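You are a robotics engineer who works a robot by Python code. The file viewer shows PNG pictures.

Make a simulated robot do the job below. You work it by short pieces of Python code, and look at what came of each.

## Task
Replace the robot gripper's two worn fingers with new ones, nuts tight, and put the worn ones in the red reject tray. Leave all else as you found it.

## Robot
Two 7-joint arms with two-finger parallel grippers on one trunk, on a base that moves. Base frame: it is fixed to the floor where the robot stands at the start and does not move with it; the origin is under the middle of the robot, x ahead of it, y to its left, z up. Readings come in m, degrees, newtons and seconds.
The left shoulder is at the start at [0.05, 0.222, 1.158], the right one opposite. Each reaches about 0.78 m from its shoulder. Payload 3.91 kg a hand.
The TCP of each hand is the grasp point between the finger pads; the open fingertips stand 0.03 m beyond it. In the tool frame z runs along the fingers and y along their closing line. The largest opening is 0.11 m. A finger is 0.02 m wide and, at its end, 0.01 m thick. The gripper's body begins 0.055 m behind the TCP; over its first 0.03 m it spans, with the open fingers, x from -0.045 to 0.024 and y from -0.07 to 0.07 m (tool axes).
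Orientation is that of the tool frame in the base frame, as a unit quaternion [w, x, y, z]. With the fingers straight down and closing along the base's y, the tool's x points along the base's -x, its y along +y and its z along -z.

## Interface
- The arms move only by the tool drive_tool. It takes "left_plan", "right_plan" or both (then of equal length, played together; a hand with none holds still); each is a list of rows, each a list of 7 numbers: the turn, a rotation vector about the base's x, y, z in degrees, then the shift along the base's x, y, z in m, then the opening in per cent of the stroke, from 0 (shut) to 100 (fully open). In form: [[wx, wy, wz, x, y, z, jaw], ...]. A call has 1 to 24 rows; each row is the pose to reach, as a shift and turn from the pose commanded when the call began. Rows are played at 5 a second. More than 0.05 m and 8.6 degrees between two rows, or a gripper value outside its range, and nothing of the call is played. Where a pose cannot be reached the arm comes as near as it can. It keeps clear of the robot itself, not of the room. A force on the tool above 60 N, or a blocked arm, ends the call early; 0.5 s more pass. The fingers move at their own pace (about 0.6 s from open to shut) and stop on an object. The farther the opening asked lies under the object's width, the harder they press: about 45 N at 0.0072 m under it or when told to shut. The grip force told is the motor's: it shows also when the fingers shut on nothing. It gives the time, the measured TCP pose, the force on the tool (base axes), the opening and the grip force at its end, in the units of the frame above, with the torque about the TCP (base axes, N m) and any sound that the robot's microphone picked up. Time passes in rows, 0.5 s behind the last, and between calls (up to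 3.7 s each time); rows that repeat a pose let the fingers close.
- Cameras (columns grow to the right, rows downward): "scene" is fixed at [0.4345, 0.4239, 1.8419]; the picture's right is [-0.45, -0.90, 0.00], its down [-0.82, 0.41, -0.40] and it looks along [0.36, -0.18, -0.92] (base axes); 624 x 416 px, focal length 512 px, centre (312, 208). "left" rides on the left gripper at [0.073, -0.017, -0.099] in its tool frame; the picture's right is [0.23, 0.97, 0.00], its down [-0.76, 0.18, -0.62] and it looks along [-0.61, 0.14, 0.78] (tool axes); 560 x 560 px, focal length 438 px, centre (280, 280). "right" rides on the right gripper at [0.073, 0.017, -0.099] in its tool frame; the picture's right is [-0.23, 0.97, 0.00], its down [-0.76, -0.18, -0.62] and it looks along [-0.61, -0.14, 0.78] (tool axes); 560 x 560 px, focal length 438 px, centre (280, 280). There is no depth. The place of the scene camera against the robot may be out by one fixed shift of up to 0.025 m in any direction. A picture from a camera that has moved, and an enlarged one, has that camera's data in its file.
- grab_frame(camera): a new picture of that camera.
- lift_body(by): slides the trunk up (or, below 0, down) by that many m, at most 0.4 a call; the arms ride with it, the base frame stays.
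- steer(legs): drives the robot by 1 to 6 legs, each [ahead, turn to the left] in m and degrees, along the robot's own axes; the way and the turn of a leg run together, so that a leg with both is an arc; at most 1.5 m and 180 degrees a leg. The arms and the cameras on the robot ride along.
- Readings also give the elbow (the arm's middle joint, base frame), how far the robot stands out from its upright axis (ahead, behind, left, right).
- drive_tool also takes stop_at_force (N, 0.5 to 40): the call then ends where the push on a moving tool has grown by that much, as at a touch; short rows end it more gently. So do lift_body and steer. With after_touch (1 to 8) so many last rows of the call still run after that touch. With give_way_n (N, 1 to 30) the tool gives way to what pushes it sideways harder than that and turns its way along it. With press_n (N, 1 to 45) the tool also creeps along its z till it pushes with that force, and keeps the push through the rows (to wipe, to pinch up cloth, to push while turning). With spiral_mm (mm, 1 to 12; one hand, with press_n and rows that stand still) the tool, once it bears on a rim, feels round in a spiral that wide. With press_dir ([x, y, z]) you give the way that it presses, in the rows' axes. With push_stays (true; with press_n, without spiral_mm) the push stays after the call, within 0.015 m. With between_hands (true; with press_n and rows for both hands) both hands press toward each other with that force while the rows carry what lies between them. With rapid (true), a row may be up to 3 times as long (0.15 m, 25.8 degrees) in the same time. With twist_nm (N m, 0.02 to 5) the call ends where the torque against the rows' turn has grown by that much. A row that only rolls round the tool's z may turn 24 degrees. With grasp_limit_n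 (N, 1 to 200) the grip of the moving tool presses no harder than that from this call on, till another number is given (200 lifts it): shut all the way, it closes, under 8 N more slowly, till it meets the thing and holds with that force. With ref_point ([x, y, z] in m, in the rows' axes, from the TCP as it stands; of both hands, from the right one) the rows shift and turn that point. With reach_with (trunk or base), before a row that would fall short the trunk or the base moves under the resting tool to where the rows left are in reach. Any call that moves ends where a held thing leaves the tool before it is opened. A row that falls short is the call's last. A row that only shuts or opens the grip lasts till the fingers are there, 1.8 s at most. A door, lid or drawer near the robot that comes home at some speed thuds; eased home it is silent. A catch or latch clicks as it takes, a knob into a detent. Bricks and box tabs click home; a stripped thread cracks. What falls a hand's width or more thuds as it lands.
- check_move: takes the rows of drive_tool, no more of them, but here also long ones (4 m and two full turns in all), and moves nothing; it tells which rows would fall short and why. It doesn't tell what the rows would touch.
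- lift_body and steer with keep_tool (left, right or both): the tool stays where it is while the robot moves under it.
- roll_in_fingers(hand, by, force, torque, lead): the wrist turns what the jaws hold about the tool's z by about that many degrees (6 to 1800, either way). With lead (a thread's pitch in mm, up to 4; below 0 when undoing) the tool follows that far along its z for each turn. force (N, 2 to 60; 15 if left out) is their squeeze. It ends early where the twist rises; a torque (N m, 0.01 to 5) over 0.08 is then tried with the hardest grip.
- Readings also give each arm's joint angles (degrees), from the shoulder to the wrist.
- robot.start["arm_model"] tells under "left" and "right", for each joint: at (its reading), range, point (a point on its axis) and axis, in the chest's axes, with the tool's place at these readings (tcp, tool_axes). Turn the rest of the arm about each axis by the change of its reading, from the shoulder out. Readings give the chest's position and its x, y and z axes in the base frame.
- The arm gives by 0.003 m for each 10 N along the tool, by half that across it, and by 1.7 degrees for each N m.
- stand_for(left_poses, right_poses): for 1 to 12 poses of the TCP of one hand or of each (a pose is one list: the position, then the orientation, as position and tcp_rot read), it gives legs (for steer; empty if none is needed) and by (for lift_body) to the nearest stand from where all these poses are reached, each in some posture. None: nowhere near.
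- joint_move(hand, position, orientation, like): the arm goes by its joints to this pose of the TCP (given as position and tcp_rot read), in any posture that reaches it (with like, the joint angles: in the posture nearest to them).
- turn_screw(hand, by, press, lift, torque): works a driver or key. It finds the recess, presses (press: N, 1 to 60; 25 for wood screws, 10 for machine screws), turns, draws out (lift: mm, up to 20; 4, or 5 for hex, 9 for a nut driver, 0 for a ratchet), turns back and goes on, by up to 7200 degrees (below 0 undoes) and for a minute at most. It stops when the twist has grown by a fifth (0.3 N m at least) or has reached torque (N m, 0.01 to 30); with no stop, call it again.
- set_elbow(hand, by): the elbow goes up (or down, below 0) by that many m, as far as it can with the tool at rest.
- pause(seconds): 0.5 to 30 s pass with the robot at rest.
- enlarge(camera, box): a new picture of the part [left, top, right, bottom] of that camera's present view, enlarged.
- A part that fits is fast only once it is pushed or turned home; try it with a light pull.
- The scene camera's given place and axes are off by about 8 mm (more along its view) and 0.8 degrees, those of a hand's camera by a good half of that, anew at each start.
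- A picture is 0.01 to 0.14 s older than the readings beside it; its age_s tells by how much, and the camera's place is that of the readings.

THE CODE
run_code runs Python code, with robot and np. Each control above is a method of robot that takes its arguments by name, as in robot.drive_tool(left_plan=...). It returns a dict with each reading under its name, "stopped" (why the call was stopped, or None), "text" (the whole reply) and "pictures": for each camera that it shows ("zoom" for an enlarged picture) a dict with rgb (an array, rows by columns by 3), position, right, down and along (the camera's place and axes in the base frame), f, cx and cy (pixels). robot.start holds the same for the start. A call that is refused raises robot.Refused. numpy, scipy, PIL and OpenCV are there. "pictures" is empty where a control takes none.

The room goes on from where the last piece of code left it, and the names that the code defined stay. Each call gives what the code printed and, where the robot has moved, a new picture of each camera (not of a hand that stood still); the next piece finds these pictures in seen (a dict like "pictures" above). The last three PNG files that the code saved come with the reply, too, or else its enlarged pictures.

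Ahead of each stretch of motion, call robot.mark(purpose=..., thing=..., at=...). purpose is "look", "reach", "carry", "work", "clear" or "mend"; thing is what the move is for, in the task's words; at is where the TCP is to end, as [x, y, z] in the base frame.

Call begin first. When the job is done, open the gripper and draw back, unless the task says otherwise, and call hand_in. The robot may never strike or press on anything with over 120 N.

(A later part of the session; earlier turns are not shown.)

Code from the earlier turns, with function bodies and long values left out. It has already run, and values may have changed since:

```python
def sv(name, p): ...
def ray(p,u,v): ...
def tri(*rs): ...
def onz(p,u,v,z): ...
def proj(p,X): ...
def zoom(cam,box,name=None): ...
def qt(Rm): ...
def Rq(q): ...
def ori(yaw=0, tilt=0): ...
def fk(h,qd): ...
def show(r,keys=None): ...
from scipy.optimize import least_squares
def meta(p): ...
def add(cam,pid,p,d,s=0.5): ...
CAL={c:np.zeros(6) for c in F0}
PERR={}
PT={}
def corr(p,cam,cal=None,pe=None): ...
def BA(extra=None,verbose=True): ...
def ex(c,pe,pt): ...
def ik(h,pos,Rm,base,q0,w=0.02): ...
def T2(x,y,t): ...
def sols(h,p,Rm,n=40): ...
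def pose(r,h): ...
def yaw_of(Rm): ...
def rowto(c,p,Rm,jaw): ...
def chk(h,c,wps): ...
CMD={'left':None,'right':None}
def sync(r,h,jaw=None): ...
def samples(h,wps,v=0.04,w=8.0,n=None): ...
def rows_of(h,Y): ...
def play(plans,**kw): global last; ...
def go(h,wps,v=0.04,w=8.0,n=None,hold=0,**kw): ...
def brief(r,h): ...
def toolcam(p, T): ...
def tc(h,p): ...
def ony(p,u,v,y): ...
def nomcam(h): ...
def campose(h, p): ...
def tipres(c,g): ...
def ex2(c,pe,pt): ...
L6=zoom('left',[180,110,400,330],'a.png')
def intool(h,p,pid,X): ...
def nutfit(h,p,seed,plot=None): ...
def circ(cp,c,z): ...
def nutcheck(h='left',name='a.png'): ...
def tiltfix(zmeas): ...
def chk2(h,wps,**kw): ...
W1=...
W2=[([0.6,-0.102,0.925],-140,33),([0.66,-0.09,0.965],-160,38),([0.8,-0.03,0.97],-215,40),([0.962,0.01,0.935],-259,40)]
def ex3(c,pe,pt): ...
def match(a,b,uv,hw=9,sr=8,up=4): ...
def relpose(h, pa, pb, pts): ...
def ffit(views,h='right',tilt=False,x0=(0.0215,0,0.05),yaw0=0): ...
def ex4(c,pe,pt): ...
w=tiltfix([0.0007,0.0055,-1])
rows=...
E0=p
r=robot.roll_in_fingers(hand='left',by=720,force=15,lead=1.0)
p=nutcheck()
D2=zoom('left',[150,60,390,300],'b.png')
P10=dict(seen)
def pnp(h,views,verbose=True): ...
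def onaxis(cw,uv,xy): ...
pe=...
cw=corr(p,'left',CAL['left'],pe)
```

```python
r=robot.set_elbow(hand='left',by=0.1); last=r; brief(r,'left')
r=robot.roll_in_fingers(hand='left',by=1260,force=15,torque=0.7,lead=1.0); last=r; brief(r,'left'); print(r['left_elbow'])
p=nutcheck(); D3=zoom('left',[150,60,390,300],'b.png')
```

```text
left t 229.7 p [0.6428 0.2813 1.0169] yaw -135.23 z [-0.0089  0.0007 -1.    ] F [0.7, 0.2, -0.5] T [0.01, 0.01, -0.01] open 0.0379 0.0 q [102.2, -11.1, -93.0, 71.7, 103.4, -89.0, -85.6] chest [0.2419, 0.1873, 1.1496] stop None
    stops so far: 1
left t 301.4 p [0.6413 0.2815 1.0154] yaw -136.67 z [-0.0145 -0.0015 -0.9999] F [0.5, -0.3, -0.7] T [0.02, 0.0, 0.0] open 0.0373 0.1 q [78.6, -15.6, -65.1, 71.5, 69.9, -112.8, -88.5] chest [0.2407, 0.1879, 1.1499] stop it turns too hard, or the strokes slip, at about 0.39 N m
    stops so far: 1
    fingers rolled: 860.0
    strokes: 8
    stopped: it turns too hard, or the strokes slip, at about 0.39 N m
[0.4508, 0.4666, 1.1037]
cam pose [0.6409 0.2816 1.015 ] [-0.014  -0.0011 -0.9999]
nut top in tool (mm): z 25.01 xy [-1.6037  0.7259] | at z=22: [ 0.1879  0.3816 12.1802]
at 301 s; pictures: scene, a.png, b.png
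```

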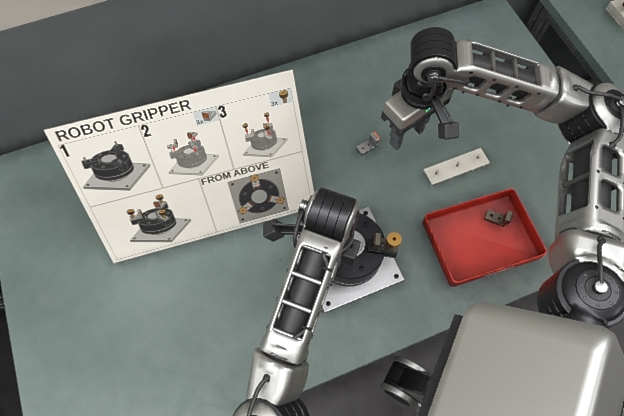

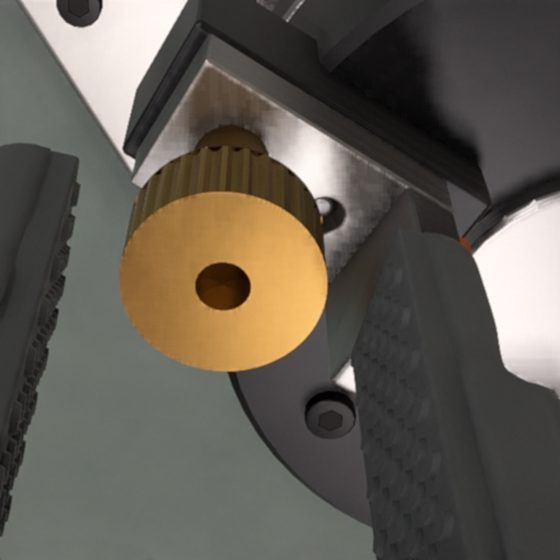

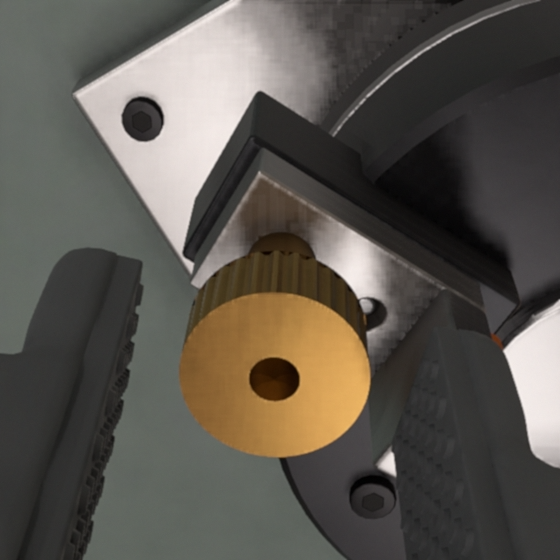

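```python
G1=p; P11=robot.grab_frame(camera='left')['pictures']['left']
G2=zoom('left',[220,100,320,200],'a.png'); G3=zoom('left',[390,90,490,190],'b.png'); G4=zoom('left',[420,170,560,310],'c.png')
```

```text
at 301 s; pictures: a.png, b.png, c.png
```

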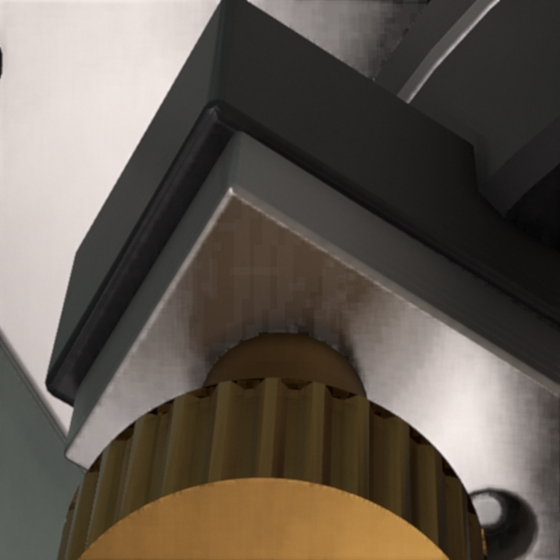

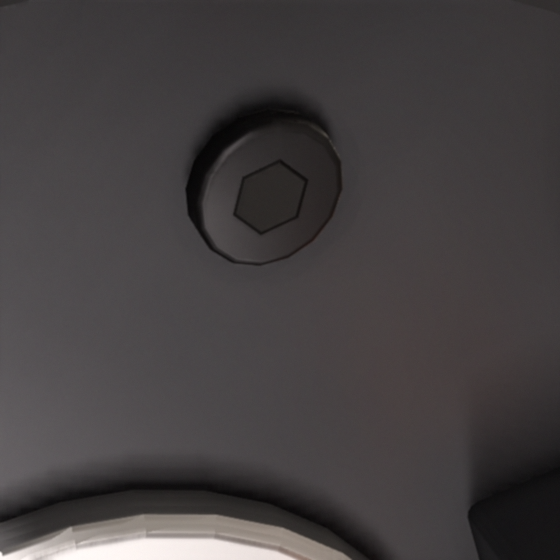

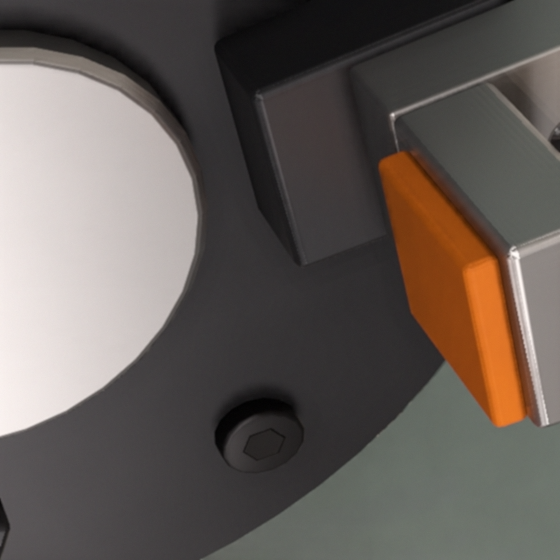

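```python
pe=pnp('left',[(D3,dict(holeNL=(143,119),cornNL=(75,95),screwN=(373,498),dowL=(369,314))),(G3,dict(screwFL=(270,197))),(G4,dict(screwFR=(263,444))),(G2,dict(wLhf=(231,190),wLhn=(66,455)))])
cw=corr(G1,'left',CAL['left'],pe); print('now',onaxis(cw,(223,286),PT['nutL'][:2]))
c6w=corr(L6,'left',CAL['left'],PERR['l4']); print('first',onaxis(c6w,(226.5,287.5),PT['nutL'][:2]))
zpl=PT['studLhole'][2]; cw2=corr(G2,'left',CAL['left'],pe)
for uv in((282,333),(225,358),(345,360)): print('foot now',np.linalg.norm(onz(cw2,*uv,zpl)[:2]-PT['nutL'][:2])*1000)
for uv in((231,127),(204,140),(259,141)): print('foot first',np.linalg.norm(onz(c6w,*uv,zpl)[:2]-PT['nutL'][:2])*1000)
PERR['tmp']=pe; print('upright top in tool',intool('left',G1,'tmp',PT['wLubf'])*1000)
```

```text
pose err [-0.2268  0.3961 -0.169   3.2018 -0.6798  4.3763] res [ 1.   0.  -0.1 -0.4  0.6  1.1 -0.8  0.6  0.8 -1.2 -1.1 -1.1 -1.4 -0.3
  1.2  1. ]
now (np.float64(0.9925602659902524), array([-0.4133,  0.3104]))
first (np.float64(0.9926772650828115), array([-0.0671,  0.0108]))
foot now 5.581505317498777
foot now 5.7236257915978435
foot now 5.118206524297133
foot first 5.570015417329989
foot first 5.3408604136841396
foot first 5.213826031431664
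upright top in tool [ 3.1241 26.3658 32.169 ]
at 301 s; pictures: none, as the robot has not moved
```

```python
sync(last,'left',jaw=34)
CMD['left']['p']=(CMD['left']['p']+campose('left',G1)[0])/2
robot.mark(purpose='clear',thing='nut of the left finger',at=[0.641,0.282,1.06])
r=go('left',[([0.641,0.282,1.06],-137,40)],v=0.018); brief(r,'left'); print(r['left_elbow'])
robot.mark(purpose='reach',thing='nut of the right worn finger',at=[0.65,0.14,1.06])
r=robot.steer(legs=[[0.0,-20]]); last=r; brief(r,'left'); brief(r,'right'); print(r['robot x, y, heading'],r['left_elbow'])
H1=zoom('left',[150,20,450,320],'a.png'); print(campose('left',H1))
```

```text
left t 305.7 p [0.6429 0.2796 1.0257] yaw 136.42 z [ 0.0041  0.0048 -1.    ] F [-0.3, 0.2, -0.2] T [0.03, 0.02, 0.07] open 0.0434 0.0 q [92.2, -11.6, -80.1, 72.2, 88.9, -99.7, -172.3] chest [0.2425, 0.1868, 1.1531] stop None
    left hand out of reach, approached as far as the arm can: row 1 (row 1: joint 7 at its end (1 is at the shoulder); short by 0.002 m and 8.0 degrees)
    left joints allow a turn about the tool's z of: [0.0, -340.0]
    stops so far: 1
[0.4484, 0.4894, 1.1675]
left t 307.3 p [0.6511 0.1396 1.0249] yaw 116.66 z [ 0.0038  0.0024 -1.    ] F [-0.4, -1.0, -0.6] T [-0.02, -0.02, -0.04] open 0.0434 0.0 q [92.2, -11.5, -80.1, 72.4, 88.9, -99.7, -172.2] chest [0.2426, 0.1871, 1.1531] stop None
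    stops so far: 1
right t 307.3 p [ 0.701  -0.1256  1.0585] yaw -10.10 z [ 0.0002  0.002  -1.    ] F [0.8, -0.3, 0.2] T [-0.02, 0.02, -0.01] open 0.0447 0.0 q [83.3, 78.7, -63.8, 104.7, -85.9, 109.2, -130.6] chest [0.2426, 0.1871, 1.1531] stop None
    stops so far: 1
[0.2407, 0.187, 12.9] [0.5375, 0.3999, 1.1694]
(array([0.6502, 0.1412, 1.0238]), array([[ 0.4463, -0.8949,  0.0043],
       [-0.8949, -0.4463,  0.0055],
       [-0.003 , -0.0064, -1.    ]]))
at 307 s; pictures: scene, right, left, a.png
```

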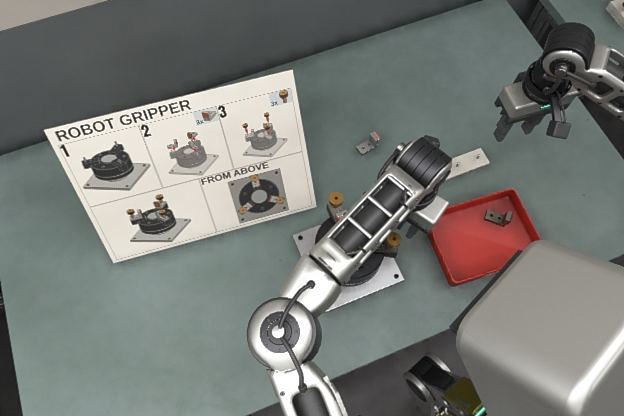

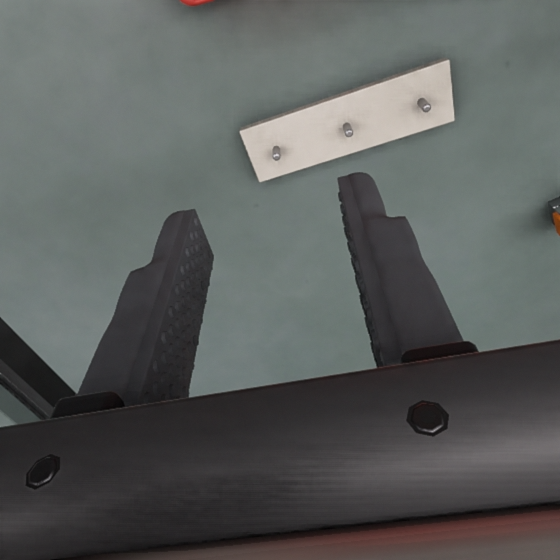

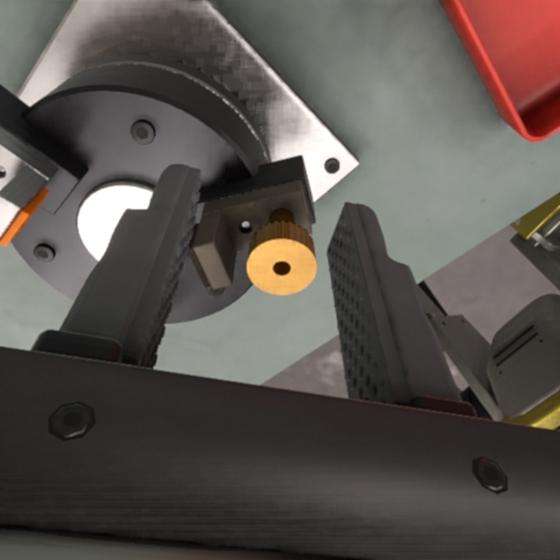

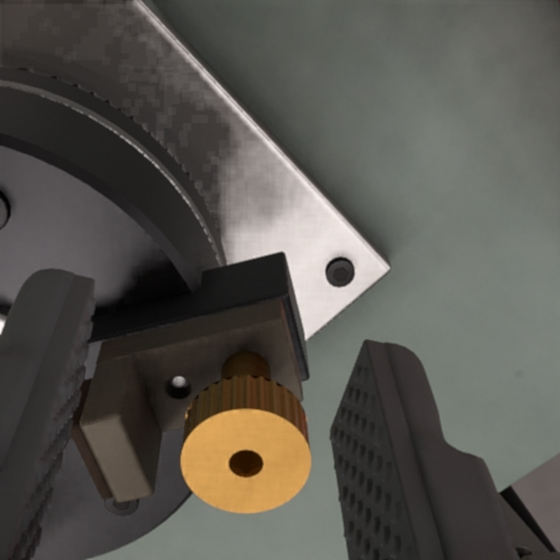

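```python
def sync(r,h,jaw=None,near=None):
    p,Rm=pose(r,h); old=CMD[h]; y=yaw_of(Rm)
    if near is not None: y+=360*round((near-y)/360)
    elif old is not None: y+=360*round((old['yaw']-y)/360)
    CMD[h]=dict(p=p,R=Rm,yaw=y,jaw=(old['jaw'] if old else 100) if jaw is None else jaw)
_samples=samples
def samples(h,wps,v=0.04,w=8.0,n=None):
    ys=[CMD[h]['yaw']]+[a[1] for a in wps]
    assert np.abs(np.diff(ys)).max()<150,('yaw jump',ys)
    return _samples(h,wps,v,w,n)
_play=play
def play(plans,**kw):
    r=_play(plans,**kw)
    if 'out of reach' in r['text']:
        for h in plans: sync(r,h); brief(r,h)
        raise RuntimeError('row fell short')
    return r
P12=dict(seen); BASE=[0.242,0.187,12.9,1.153]
H2=zoom('left',[180,160,330,310],'a.png')
```

```text
at 307 s; pictures: a.png
```

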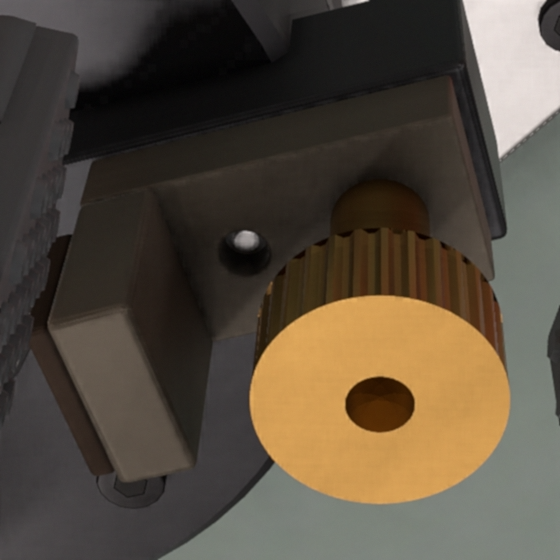

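```python
add('left','l8',H2,dict(nutR=(380,404),dowR=(245,253)))
add('left','l8',H1,dict(holeNR=(341,272),cornNR=(390,267)))
add('left','l8',P12['left'],dict(screwFR=(143,132),screwFL=(43.5,252)),0.7)
def ex5(c,pe,pt): return ex4(c,pe,pt)
BA(ex5); print(PERR['l8'])
print(PT['nutR'],PT['dowR'],intool('left',H2,'l8',PT['nutR'])*1000)
c=nutfit('left',H2,(450,400))
for z in(0.030,0.031,0.032,0.033): print(z,circ(corr(tc('left',H2),'left'),c,z)[0]*1000)
a=ffit([(H2,dict(d=(245,253),hr=(453,113),bl=(212,338),br=(152,186),ubr=(126,311),ufr=(49,325),ubl=(196,468),ufl=(119,482)))],'left',x0=(-0.02,0,0.066),yaw0=90)
a=ffit([(H2,dict(d=(245,253),hl=(453,113),br=(212,338),bl=(152,186),ubl=(126,311),ufl=(49,325),ubr=(196,468),ufr=(119,482)))],'left',x0=(-0.02,0,0.066),yaw0=70)
```

```text
cost 76.91349501887485 n 210
{'scene': array([ 0.0073,  0.0134,  0.0057, -0.0004,  0.0029,  0.0084]), 'left': array([ 0.0029,  0.0004,  0.007 , -0.0022,  0.0071, -0.0058]), 'right': array([ 0.0017, -0.0003,  0.003 ,  0.0029,  0.0055,  0.0068])}
big r2 wLubn [ 2.0157 -0.0982]
big r2 wLuff [-2.2302 -1.0458]
big l4 wLufn [-2.3246 -0.3574]
big l5 wLubn [ 2.907  -0.9551]
[-0.0006 -0.0006  0.0002 -0.0018  0.0016  0.0005]
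[0.6305 0.1562 0.9929] [0.6394 0.1694 0.9588] [-22.505   10.1159  31.1314]
0.03 [-21.7947   9.9605  12.3523]
0.031 [-22.5288  10.1467  12.4521]
0.032 [-23.2629  10.3329  12.5519]
0.033 [-23.997   10.519   12.6517]
stud hole mm [-89.5426   2.1098 179.5479] yaw,roll,pitch [22.1383  0.0002  0.0006] rms 25.26
stud hole mm [-22.7879  10.6228  65.805 ] yaw,roll,pitch [61.5355  0.      0.    ] rms 0.56
at 307 s; pictures: none, as the robot has not moved
```

```python
sync(last,'left',jaw=39,near=-243); sync(last,'right',near=-10)
CMD['left']['p']=np.array([0.6500,0.1405,1.0243]); c0_=CMD['left']['p'].copy()
tg=c0_+np.array([-0.019,0.0158,-0.0075])
robot.mark(purpose='reach',thing='nut of the right worn finger',at=[tg[0],tg[1],1.015])
r=go('left',[(c0_+[-0.008,0.007,0.006],-238,39),([tg[0],tg[1],1.028],-228,38),(tg,-225,35)],v=0.008,stop_at_force=8); brief(r,'left'); print(r['left_elbow'])
p=nutcheck()
```

```text
left t 309.4 p [0.6311 0.1546 1.0185] yaw 134.82 z [ 0.0015  0.0037 -1.    ] F [0.4, 0.3, -0.8] T [-0.01, 0.01, -0.01] open 0.0393 0.1 q [90.4, -7.2, -79.9, 80.9, 88.7, -100.2, -149.9] chest [0.2425, 0.1868, 1.1531] stop None
    left joints allow a turn about the tool's z of: [20.0, -320.0]
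    stops so far: 1
[0.5356, 0.4221, 1.1593]
cam pose [0.6306 0.1544 1.0175] [-0.0004  0.0055 -1.    ]
nut top in tool (mm): z 24.07 xy [-0.683  -0.1617] | at z=22: [ 0.5405 -0.3884 12.2806]
at 309 s; pictures: scene, left, a.png
```

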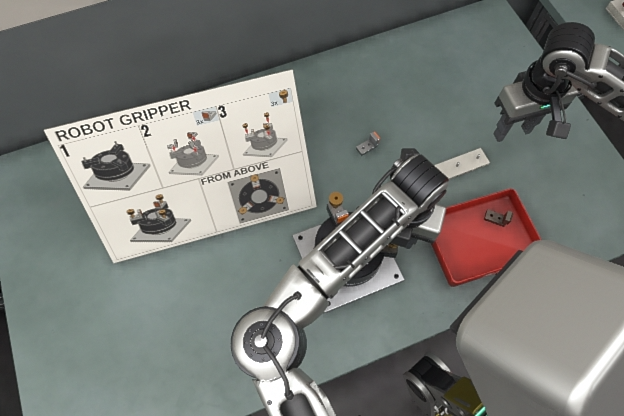

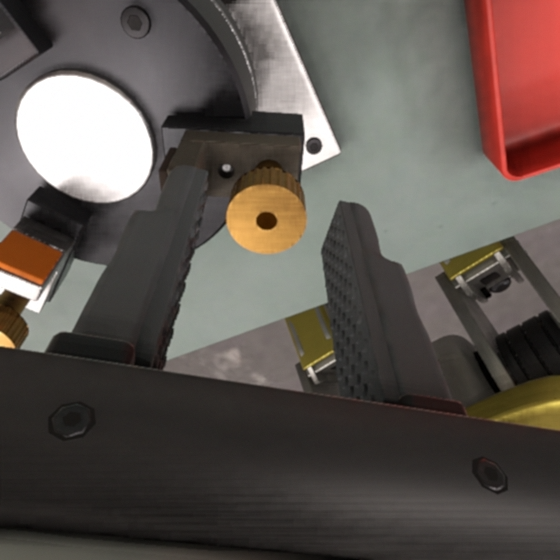

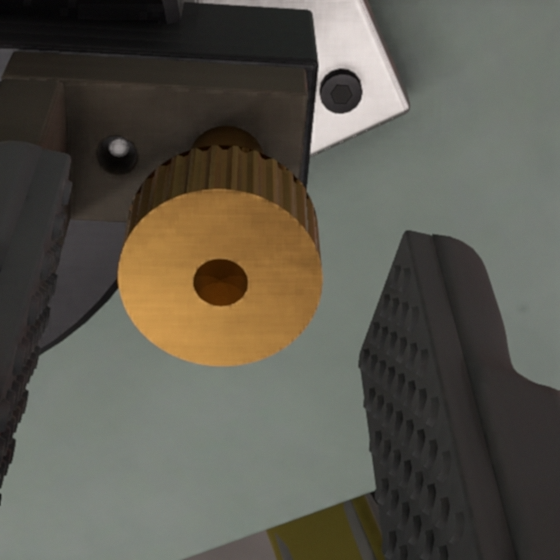

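```python
g=CMD['left']['p']+[-0.00045,0.0007,-0.0025]
r=play({'left':np.array([np.r_[g,-225,33],np.r_[g,-225,0]])}); brief(r,'left')
robot.mark(purpose='work',thing='nut of the right worn finger',at=[g[0],g[1],1.02])
K0=zoom('left',[180,110,400,330])
Y=np.array([np.r_[g,-225+a,0] for a in (1,2,3,4.5,6,8,11,15,20)])
r=play({'left':Y},twist_nm=0.3); brief(r,'left')
K1=zoom('left',[180,110,400,330],'a.png'); sv('b.png',K0)
```

```text
left t 310.0 p [0.6296 0.1552 1.0166] yaw 134.97 z [ 0.0015  0.0037 -1.    ] F [0.9, 0.9, 3.0] T [0.06, 0.03, 0.02] open 0.0232 44.6 q [90.3, -7.1, -80.0, 81.2, 88.5, -100.1, -149.7] chest [0.2425, 0.1869, 1.1532] stop None
    left joints allow a turn about the tool's z of: [20.0, -320.0]
    stops so far: 1
left t 312.2 p [0.6296 0.1553 1.0166] yaw 154.82 z [ 0.0004  0.002  -1.    ] F [0.5, 1.1, 5.2] T [0.03, 0.04, -0.07] open 0.0232 44.9 q [89.7, -7.1, -79.5, 81.1, 88.0, -100.5, -130.0] chest [0.2423, 0.1868, 1.1532] stop None
    left joints allow a turn about the tool's z of: [40.0, -300.0]
    stops so far: 1
at 312 s; pictures: scene, left, a.png, b.png
```

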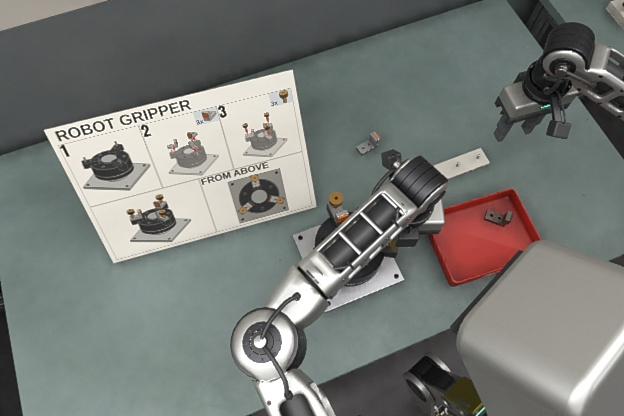

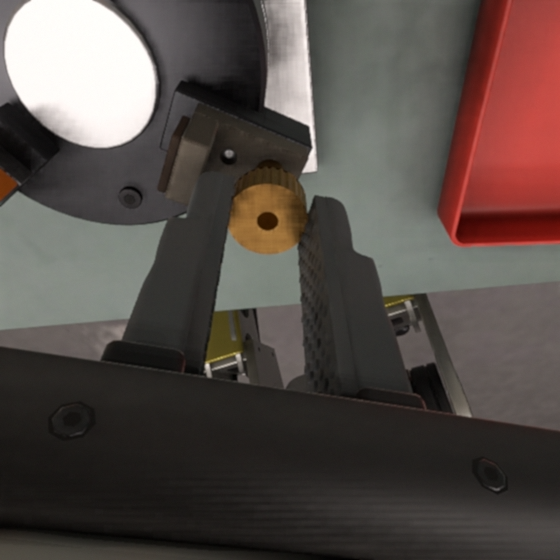

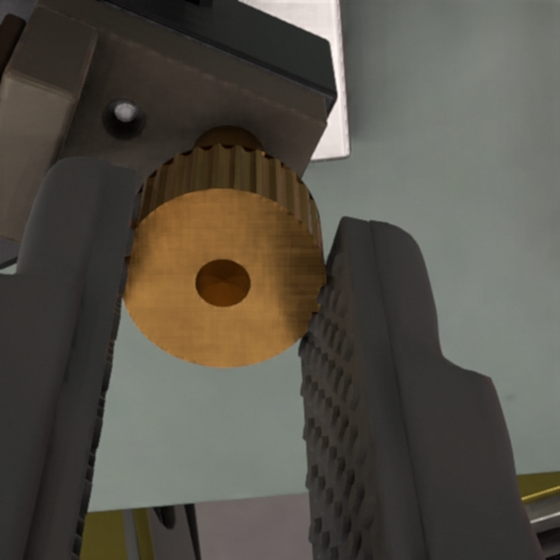

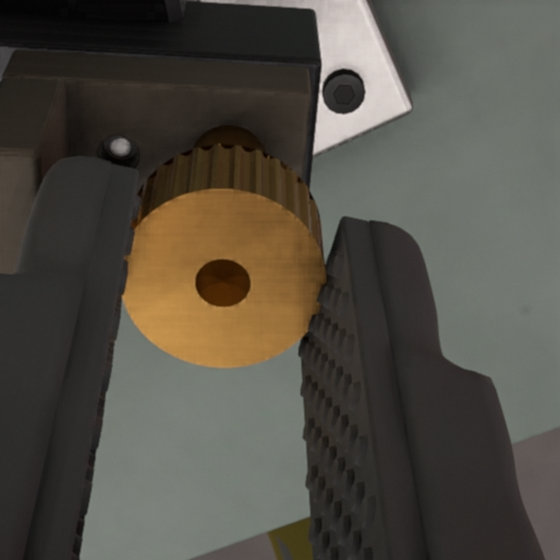

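```python
r=robot.roll_in_fingers(hand='left',by=-1800,force=20,lead=-1.0); last=r; brief(r,'left'); print(r['left_elbow'])
p=nutcheck()
```

```text
left t 383.5 p [0.6321 0.1557 1.0198] yaw 75.14 z [-0.0072 -0.0005 -1.    ] F [-0.6, -1.1, -0.6] T [0.05, 0.02, 0.03] open 0.0377 0.0 q [76.6, -11.6, -64.2, 80.6, 71.3, -115.1, 147.4] chest [0.2425, 0.1868, 1.1534] stop None
    stops so far: 1
    fingers rolled: -1180.0
    strokes: 7
[0.5323, 0.401, 1.0965]
cam pose [0.6309 0.1545 1.0204] [-0.0099 -0.0005 -1.    ]
nut top in tool (mm): z -1.73 xy [20.6814 -8.7038] | at z=22: [ 8.3182 -7.526  15.6266]
at 384 s; pictures: scene, left, a.png
```

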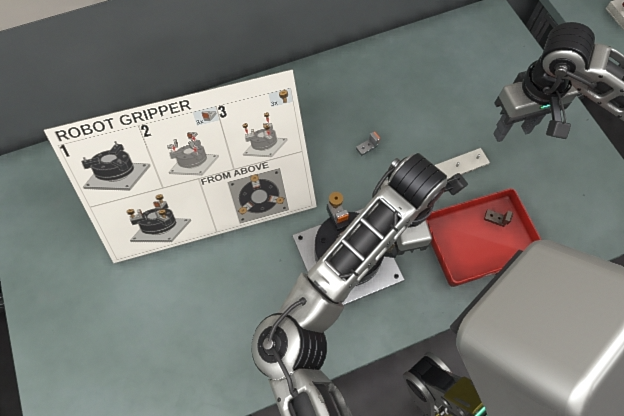

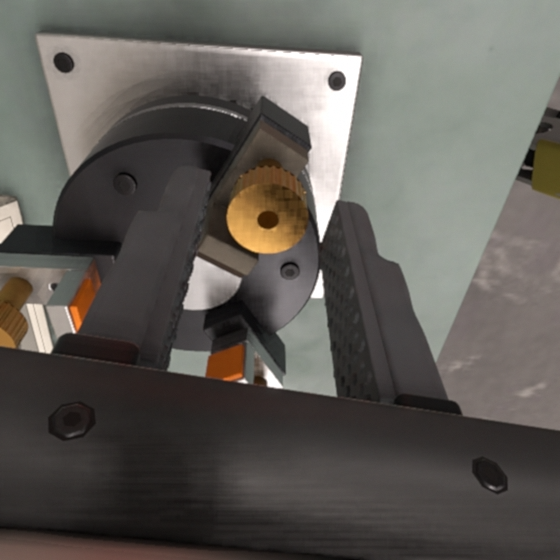

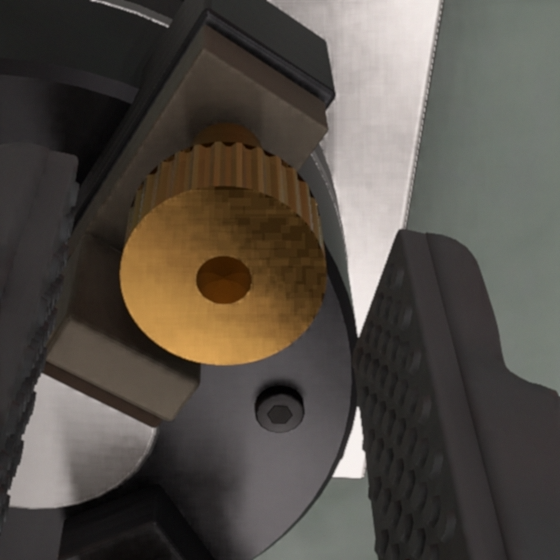

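```python
r=robot.set_elbow(hand='left',by=0.1); last=r
w=tiltfix([-0.007,-0.0005,-1])
r=robot.drive_tool(left_plan=[[w[0],w[1],0,-0.0003,0.0002,-0.0022,34.3]]); last=r; brief(r,'left')
r=robot.roll_in_fingers(hand='left',by=-1080,force=20,lead=-1.0); last=r; brief(r,'left'); print(r['left_elbow'])
p=nutcheck()
```

```text
left t 385.5 p [0.6312 0.1568 1.018 ] yaw 75.14 z [-0.0007 -0.0056 -1.    ] F [0.0, -0.5, -0.5] T [0.01, -0.03, 0.01] open 0.0377 0.0 q [95.8, -6.0, -86.5, 81.4, 95.4, -93.4, 150.1] chest [0.2421, 0.1862, 1.1557] stop None
    left joints allow a turn about the tool's z of: [320.0, -20.0]
    stops so far: 1
left t 413.9 p [0.6316 0.1563 1.0231] yaw 75.05 z [-0.0035 -0.0052 -1.    ] F [0.3, 0.2, -0.7] T [0.0, -0.02, -0.02] open 0.0237 16.9 q [85.3, -8.2, -72.8, 80.9, 82.6, -106.5, 149.7] chest [0.2409, 0.188, 1.1518] stop it has come off its thread and is still held
    stops so far: 1
    fingers rolled: -360.0
    strokes: 3
    stopped: it has come off its thread and is still held
[0.5392, 0.4186, 1.1331]
cam pose [0.6303 0.1557 1.0229] [-0.002  -0.0057 -1.    ]
nut top in tool (mm): z 22.39 xy [ 3.8904 -1.1037] | at z=22: [ 3.5899 -1.1047 12.8295]
at 414 s; pictures: scene, left, a.png
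```

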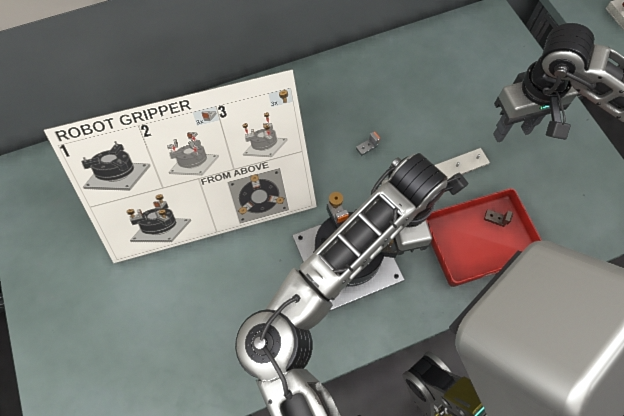

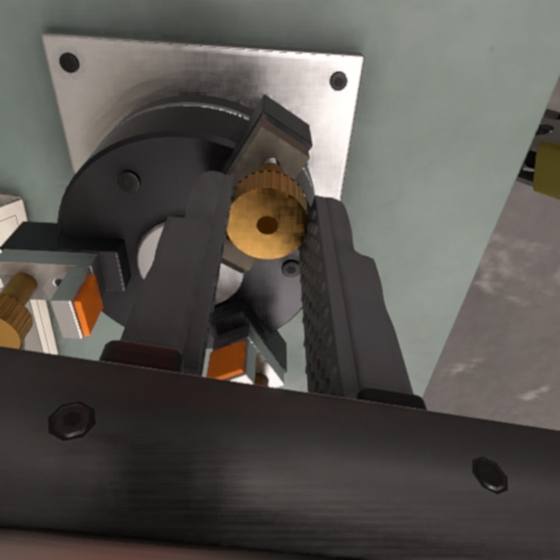

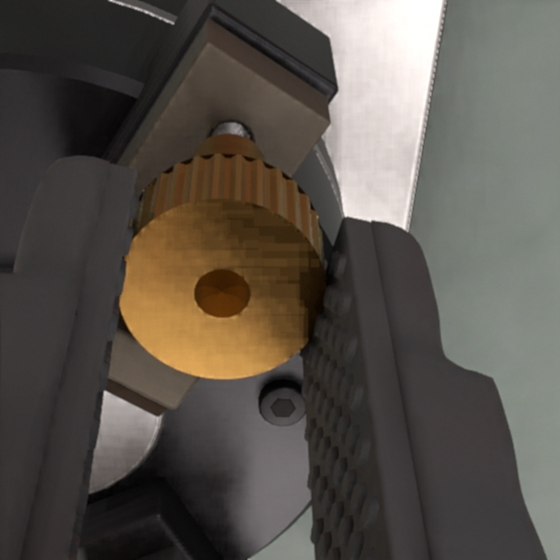

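```python
NUTREF_R=dict(p=np.array([0.631,0.156,1.023]),pic=p)
CMD['left']=dict(p=NUTREF_R['p'].copy(),R=ori(75),yaw=75,jaw=0)
robot.mark(purpose='carry',thing='nut of the right worn finger',at=[0.61,0.42,1.075])
r=go('left',[([0.631,0.156,1.045],75,0)],v=0.008,stop_at_force=15); brief(r,'left')
if not r['stopped']:
    r=go('left',[([0.63,0.18,1.072],70,0),([0.61,0.42,1.075],30,0)],v=0.035); brief(r,'left'); print(r['left_elbow'])
    gR=np.array([0.643,0.174])
    W=[([0.67,0.08,1.06],35,40),([gR[0],gR[1],1.03],55,40)]; chk2('right',W+[([gR[0],gR[1],0.983],55,30)])
```

```text
left t 415.4 p [0.6305 0.1547 1.0444] yaw 75.05 z [-0.002 -0.004 -1.   ] F [-0.2, -1.2, -0.8] T [-0.01, -0.01, -0.01] open 0.0232 43.4 q [92.5, -7.2, -77.4, 80.2, 90.6, -102.1, 150.1] chest [0.2414, 0.186, 1.1552] stop None
    left joints allow a turn about the tool's z of: [320.0, -20.0]
    stops so far: 1
left t 417.7 p [0.611  0.419  1.0744] yaw 30.38 z [-0.0042 -0.0074 -1.    ] F [-0.5, -0.8, -0.5] T [0.01, -0.02, 0.02] open 0.0232 42.7 q [101.9, 39.9, -82.7, 105.0, 103.4, -101.7, 84.7] chest [0.241, 0.1862, 1.1495] stop None
    left joints allow a turn about the tool's z of: [250.0, -90.0]
    stops so far: 1
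[0.4325, 0.6393, 1.2013]
11 every row is in reach
at 418 s; pictures: scene, left
```

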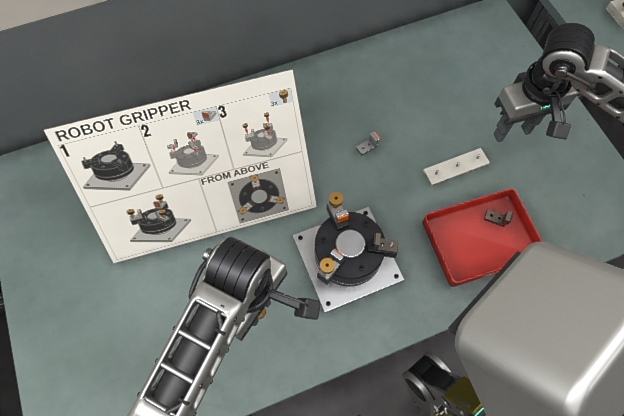

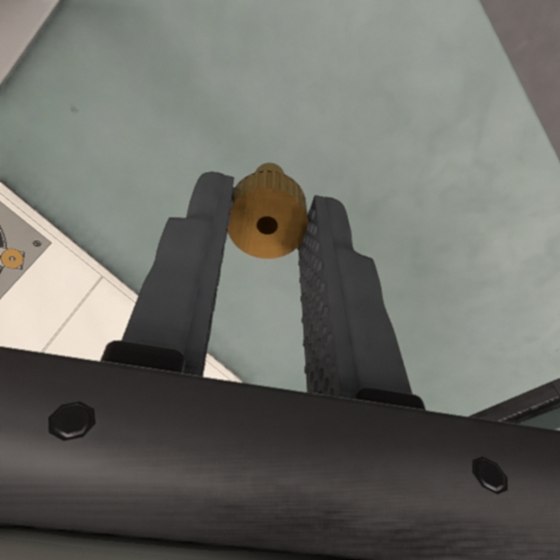

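```python
robot.mark(purpose='reach',thing='right worn finger',at=[gR[0],gR[1],0.983])
r=go('right',W,v=0.035); brief(r,'right')
M1=zoom('right',[205,50,325,170],'a.png'); M2=zoom('right',[220,130,340,250],'b.png'); print(campose('right',M1))
```

```text
right t 420.2 p [0.6437 0.1727 1.0297] yaw 54.92 z [ 0.0001 -0.0045 -1.    ] F [1.0, -0.4, 0.3] T [0.02, 0.0, -0.02] open 0.0447 0.0 q [95.1, 34.3, -82.2, 110.4, -82.2, 98.7, -145.2] chest [0.2418, 0.187, 1.1471] stop None
    right joints allow a turn about the tool's z of: [320.0, -20.0]
    stops so far: 1
(array([0.6432, 0.1737, 1.029 ]), array([[-0.5736, -0.8192,  0.0005],
       [-0.8192,  0.5736, -0.0035],
       [ 0.0026, -0.0025, -1.    ]]))
at 420 s; pictures: scene, right, a.png, b.png
```

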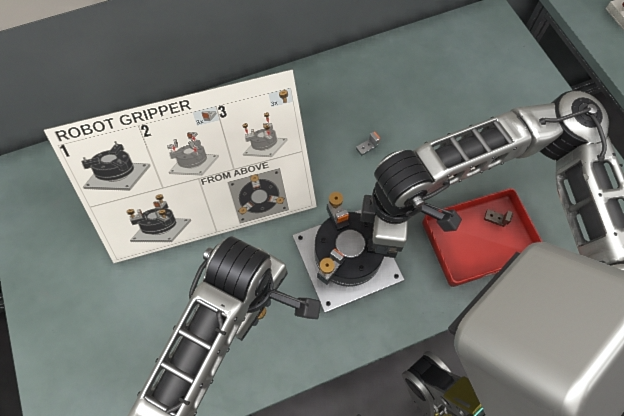

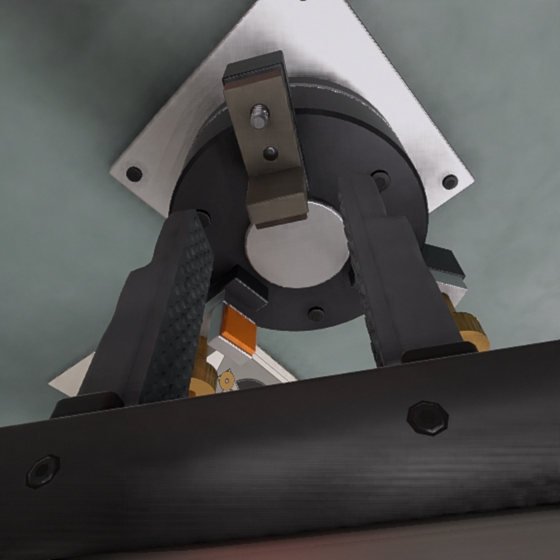

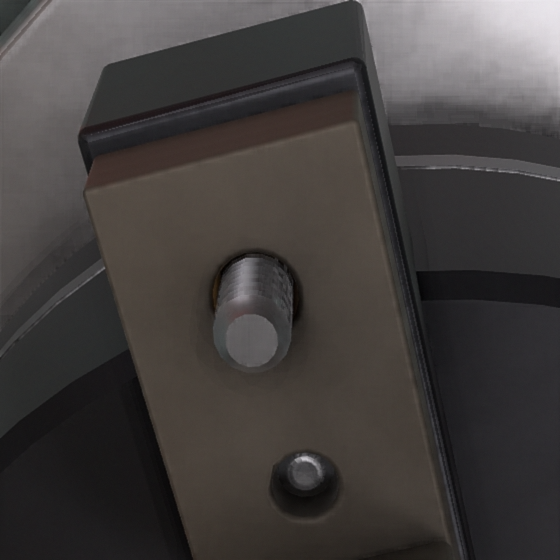

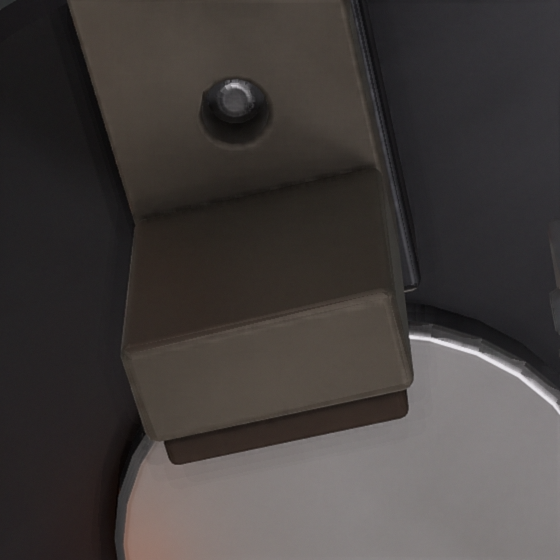

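```python
a=ffit([(M1,dict(hr=(358,121),hl=(85,191),d=(306,487),s=(256,295))),(M2,dict(ubr=(391,294),ubl=(123,351),ufr=(414,386),ufl=(149,441),bl=(135,220),br=(381,166)))])
zg=1.03-(a[2]-0.0249); print(zg)
Y=samples('right',[([gR[0],gR[1],zg],55,30)],v=0.014); Y=np.vstack([Y,Y[-1],np.r_[gR,zg,55,0]]); Y[-2,4]=25
r=play({'right':Y}); brief(r,'right')
MS1=zoom('right',[200,90,340,230],'b.png'); MS2=zoom('right',[210,170,350,310])
robot.mark(purpose='carry',thing='right worn finger',at=[0.605,-0.015,0.889])
r=go('right',[([gR[0],gR[1],zg+0.025],55,0)],v=0.007,stop_at_force=15); brief(r,'right')
MU1=zoom('right',[200,60,340,200],'a.png'); MU2=zoom('right',[210,170,350,310],'c.png'); MUfull=r['pictures']['right']
W1=[([0.64,0.15,1.035],50,0),([0.62,0.04,1.0],15,0),([0.605,-0.015,0.935],-15,0),([0.605,-0.015,0.90],-20,0)]
W2=[([0.605,-0.015,0.93],-22,31),([0.68,0.0,0.965],-42,36),([0.84,0.04,0.965],-78,40),([0.8774,0.0457,0.935],-84,40)]
chk2('right',W1+[([0.605,-0.015,0.885],-20,0)]+W2+[([0.8774,0.0457,0.885],-84,40)],v=0.03)
```

```text
stud hole mm [21.4009  0.3682 69.6929] yaw,roll,pitch [ 0.0609 -0.     -0.    ] rms 0.24
0.9852071145806206
right t 422.1 p [0.6412 0.173  0.9844] yaw 55.03 z [-0.0017 -0.0054 -1.    ] F [-0.1, 1.1, -0.2] T [-0.01, -0.01, -0.03] open 0.0213 44.9 q [90.4, 35.1, -85.2, 112.1, -87.7, 94.7, -145.0] chest [0.2419, 0.1871, 1.1471] stop None
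    right joints allow a turn about the tool's z of: [320.0, -20.0]
    stops so far: 1
right t 423.8 p [0.6446 0.1727 1.0093] yaw 54.87 z [-0.0009 -0.0027 -1.    ] F [-0.4, -0.5, -0.5] T [0.04, 0.03, -0.02] open 0.0213 45.2 q [92.8, 34.7, -83.1, 111.2, -84.7, 97.2, -145.2] chest [0.2419, 0.1871, 1.1471] stop None
    right joints allow a turn about the tool's z of: [320.0, -20.0]
    stops so far: 1
Traceback (most recent call last):
  File "code68", line 9, in <module>
    MU1=zoom('right',[200,60,340,200],'a.png'); MU2=zoom('right',[210,170,350,310],'c.png'); MUfull=r['pictures']['right']
                                                                                                    ~~~~~~~~~~~~~^^^^^^^^^
KeyError: 'right'
at 424 s; pictures: scene, right, b.png, a.png, c.png
```

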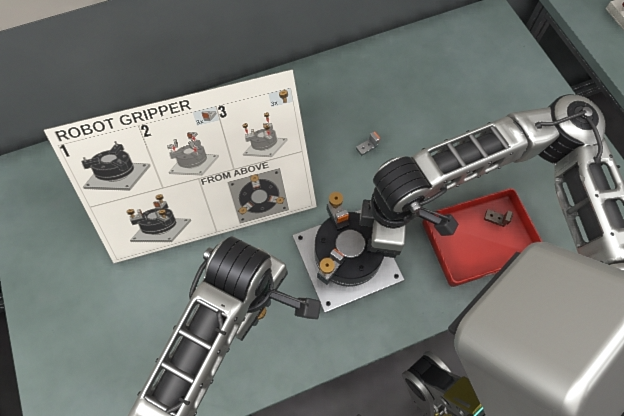

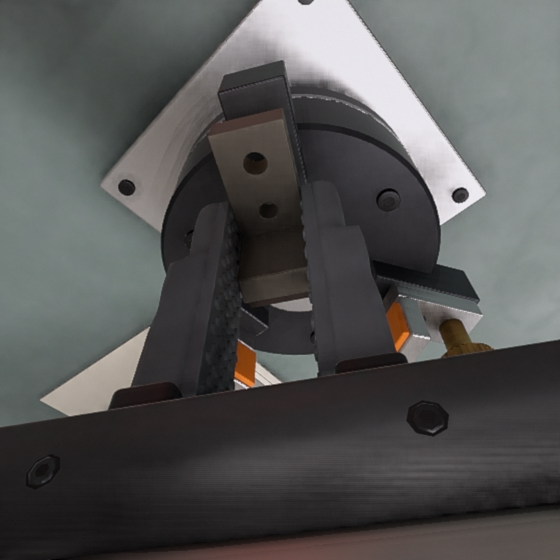

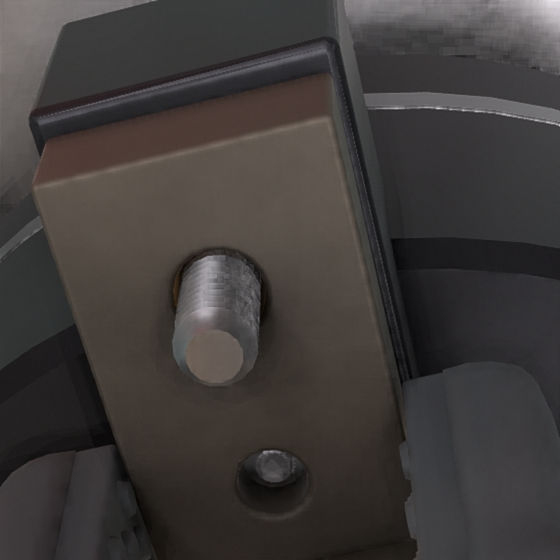

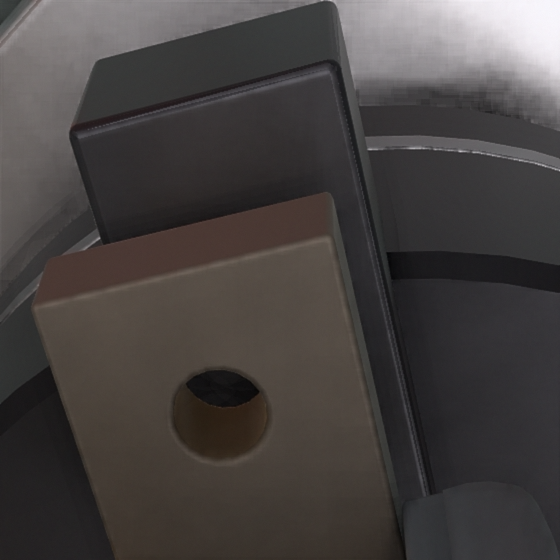

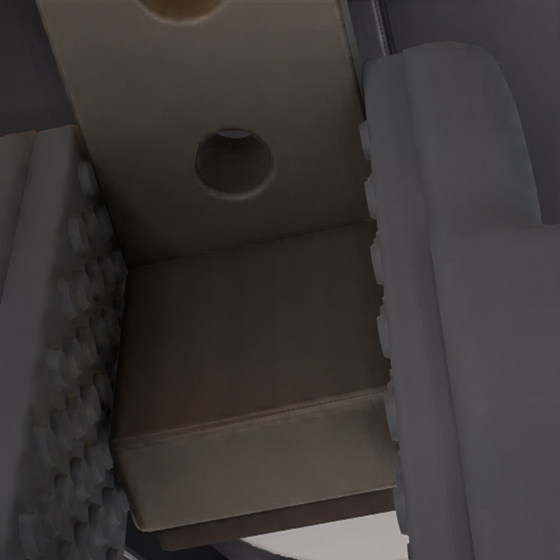

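```python
MUfull=seen['right']
W1=[([0.64,0.15,1.025],50,0),([0.62,0.04,0.995],15,0),([0.605,-0.015,0.935],-15,0),([0.605,-0.015,0.90],-20,0)]
W2=[([0.605,-0.015,0.93],-22,31),([0.68,0.0,0.965],-42,36),([0.84,0.04,0.965],-78,40),([0.8774,0.0457,0.935],-84,40)]
Y=samples('right',W1+[([0.605,-0.015,0.885],-20,0)]+W2+[([0.8774,0.0457,0.885],-84,40)],v=0.035); idx=np.unique(np.linspace(0,len(Y)-1,24).round().astype(int))
t=robot.check_move(right_plan=rows_of('right',Y[idx]))['text'].split('\n')[0]; print(t)
if 'every row is in reach' in t:
    robot.mark(purpose='carry',thing='right worn finger',at=[0.605,-0.015,0.889])
    r=go('right',W1,v=0.028,w=7); brief(r,'right')
    if not r['stopped']:
        r=go('right',[([0.605,-0.015,0.883],-20,0)],v=0.004,stop_at_force=4); brief(r,'right')
```

```text
every row is in reach
right t 426.8 p [ 0.604  -0.0169  0.8972] yaw -19.92 z [-0.0063 -0.0009 -1.    ] F [-0.6, 0.0, -1.0] T [0.01, 0.02, -0.01] open 0.0213 44.8 q [76.5, 76.4, -90.0, 132.6, -101.0, 82.7, -90.4] chest [0.2424, 0.1866, 1.1491] stop None
    right joints allow a turn about the tool's z of: [260.0, -80.0]
    stops so far: 1
right t 428.2 p [ 0.6049 -0.017   0.891 ] yaw -19.92 z [-0.0066 -0.0029 -1.    ] F [-0.2, -0.1, 0.2] T [-0.04, -0.01, -0.04] open 0.0213 45.2 q [75.5, 75.9, -90.4, 132.0, -102.1, 81.9, -90.3] chest [0.2424, 0.1866, 1.149] stop stopped in row 5 (right hand): the force on the tool changed by as much as was asked; the commanded pose now lies on the row's line, as far along as the tool got
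    right joints allow a turn about the tool's z of: [260.0, -80.0]
    stops so far: 1
    stopped in row 5 (right hand): the force on the tool changed by as much as was asked; the commanded pose now lies on the row's line, as far along as the tool got
at 428 s; pictures: scene, right
```

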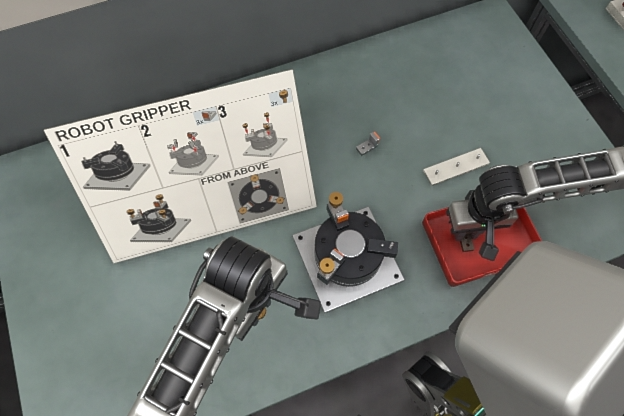

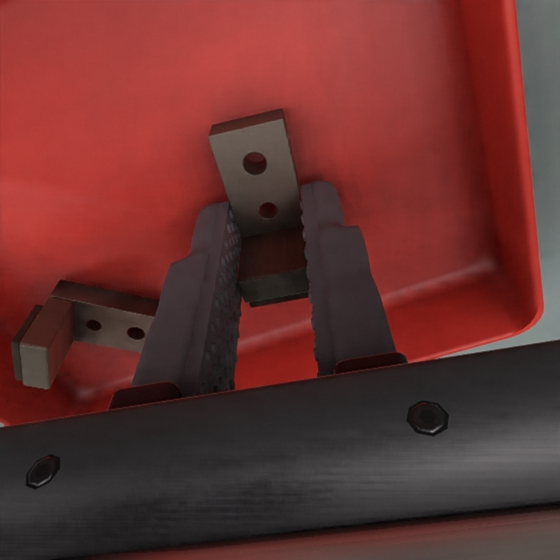

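```python
CMD['right']=dict(p=np.array([0.605,-0.015,0.891]),R=ori(-20),yaw=-20,jaw=0)
robot.mark(purpose='clear',thing='right worn finger',at=[0.605,-0.015,0.93])
r=play({'right':np.array([[0.605,-0.015,0.891,-20,31]])})
robot.mark(purpose='reach',thing='new finger (near one)',at=[0.8775,0.0457,0.886])
r=go('right',[([0.605,-0.015,0.935],-22,31),([0.68,0.0,0.97],-42,36),([0.85,0.042,0.97],-80,40),([0.8775,0.0457,0.935],-83.5,40)],v=0.028); brief(r,'right')
N1=zoom('right',[205,50,325,170],'a.png'); N2=zoom('right',[220,130,340,250],'b.png'); print(campose('right',N1))
```

```text
right t 431.9 p [0.8763 0.0462 0.9337] yaw -83.68 z [-0.003   0.0027 -1.    ] F [0.3, -0.2, -0.4] T [0.01, 0.06, -0.03] open 0.0437 0.0 q [85.1, 31.7, -84.4, 52.9, -95.0, 90.0, -62.6] chest [0.2419, 0.1867, 1.1465] stop None
    right joints allow a turn about the tool's z of: [230.0, -110.0]
    stops so far: 1
(array([0.8767, 0.0472, 0.9335]), array([[-0.1095,  0.994 , -0.0021],
       [ 0.994 ,  0.1095,  0.0002],
       [ 0.0004, -0.002 , -1.    ]]))
at 432 s; pictures: scene, right, a.png, b.png
```

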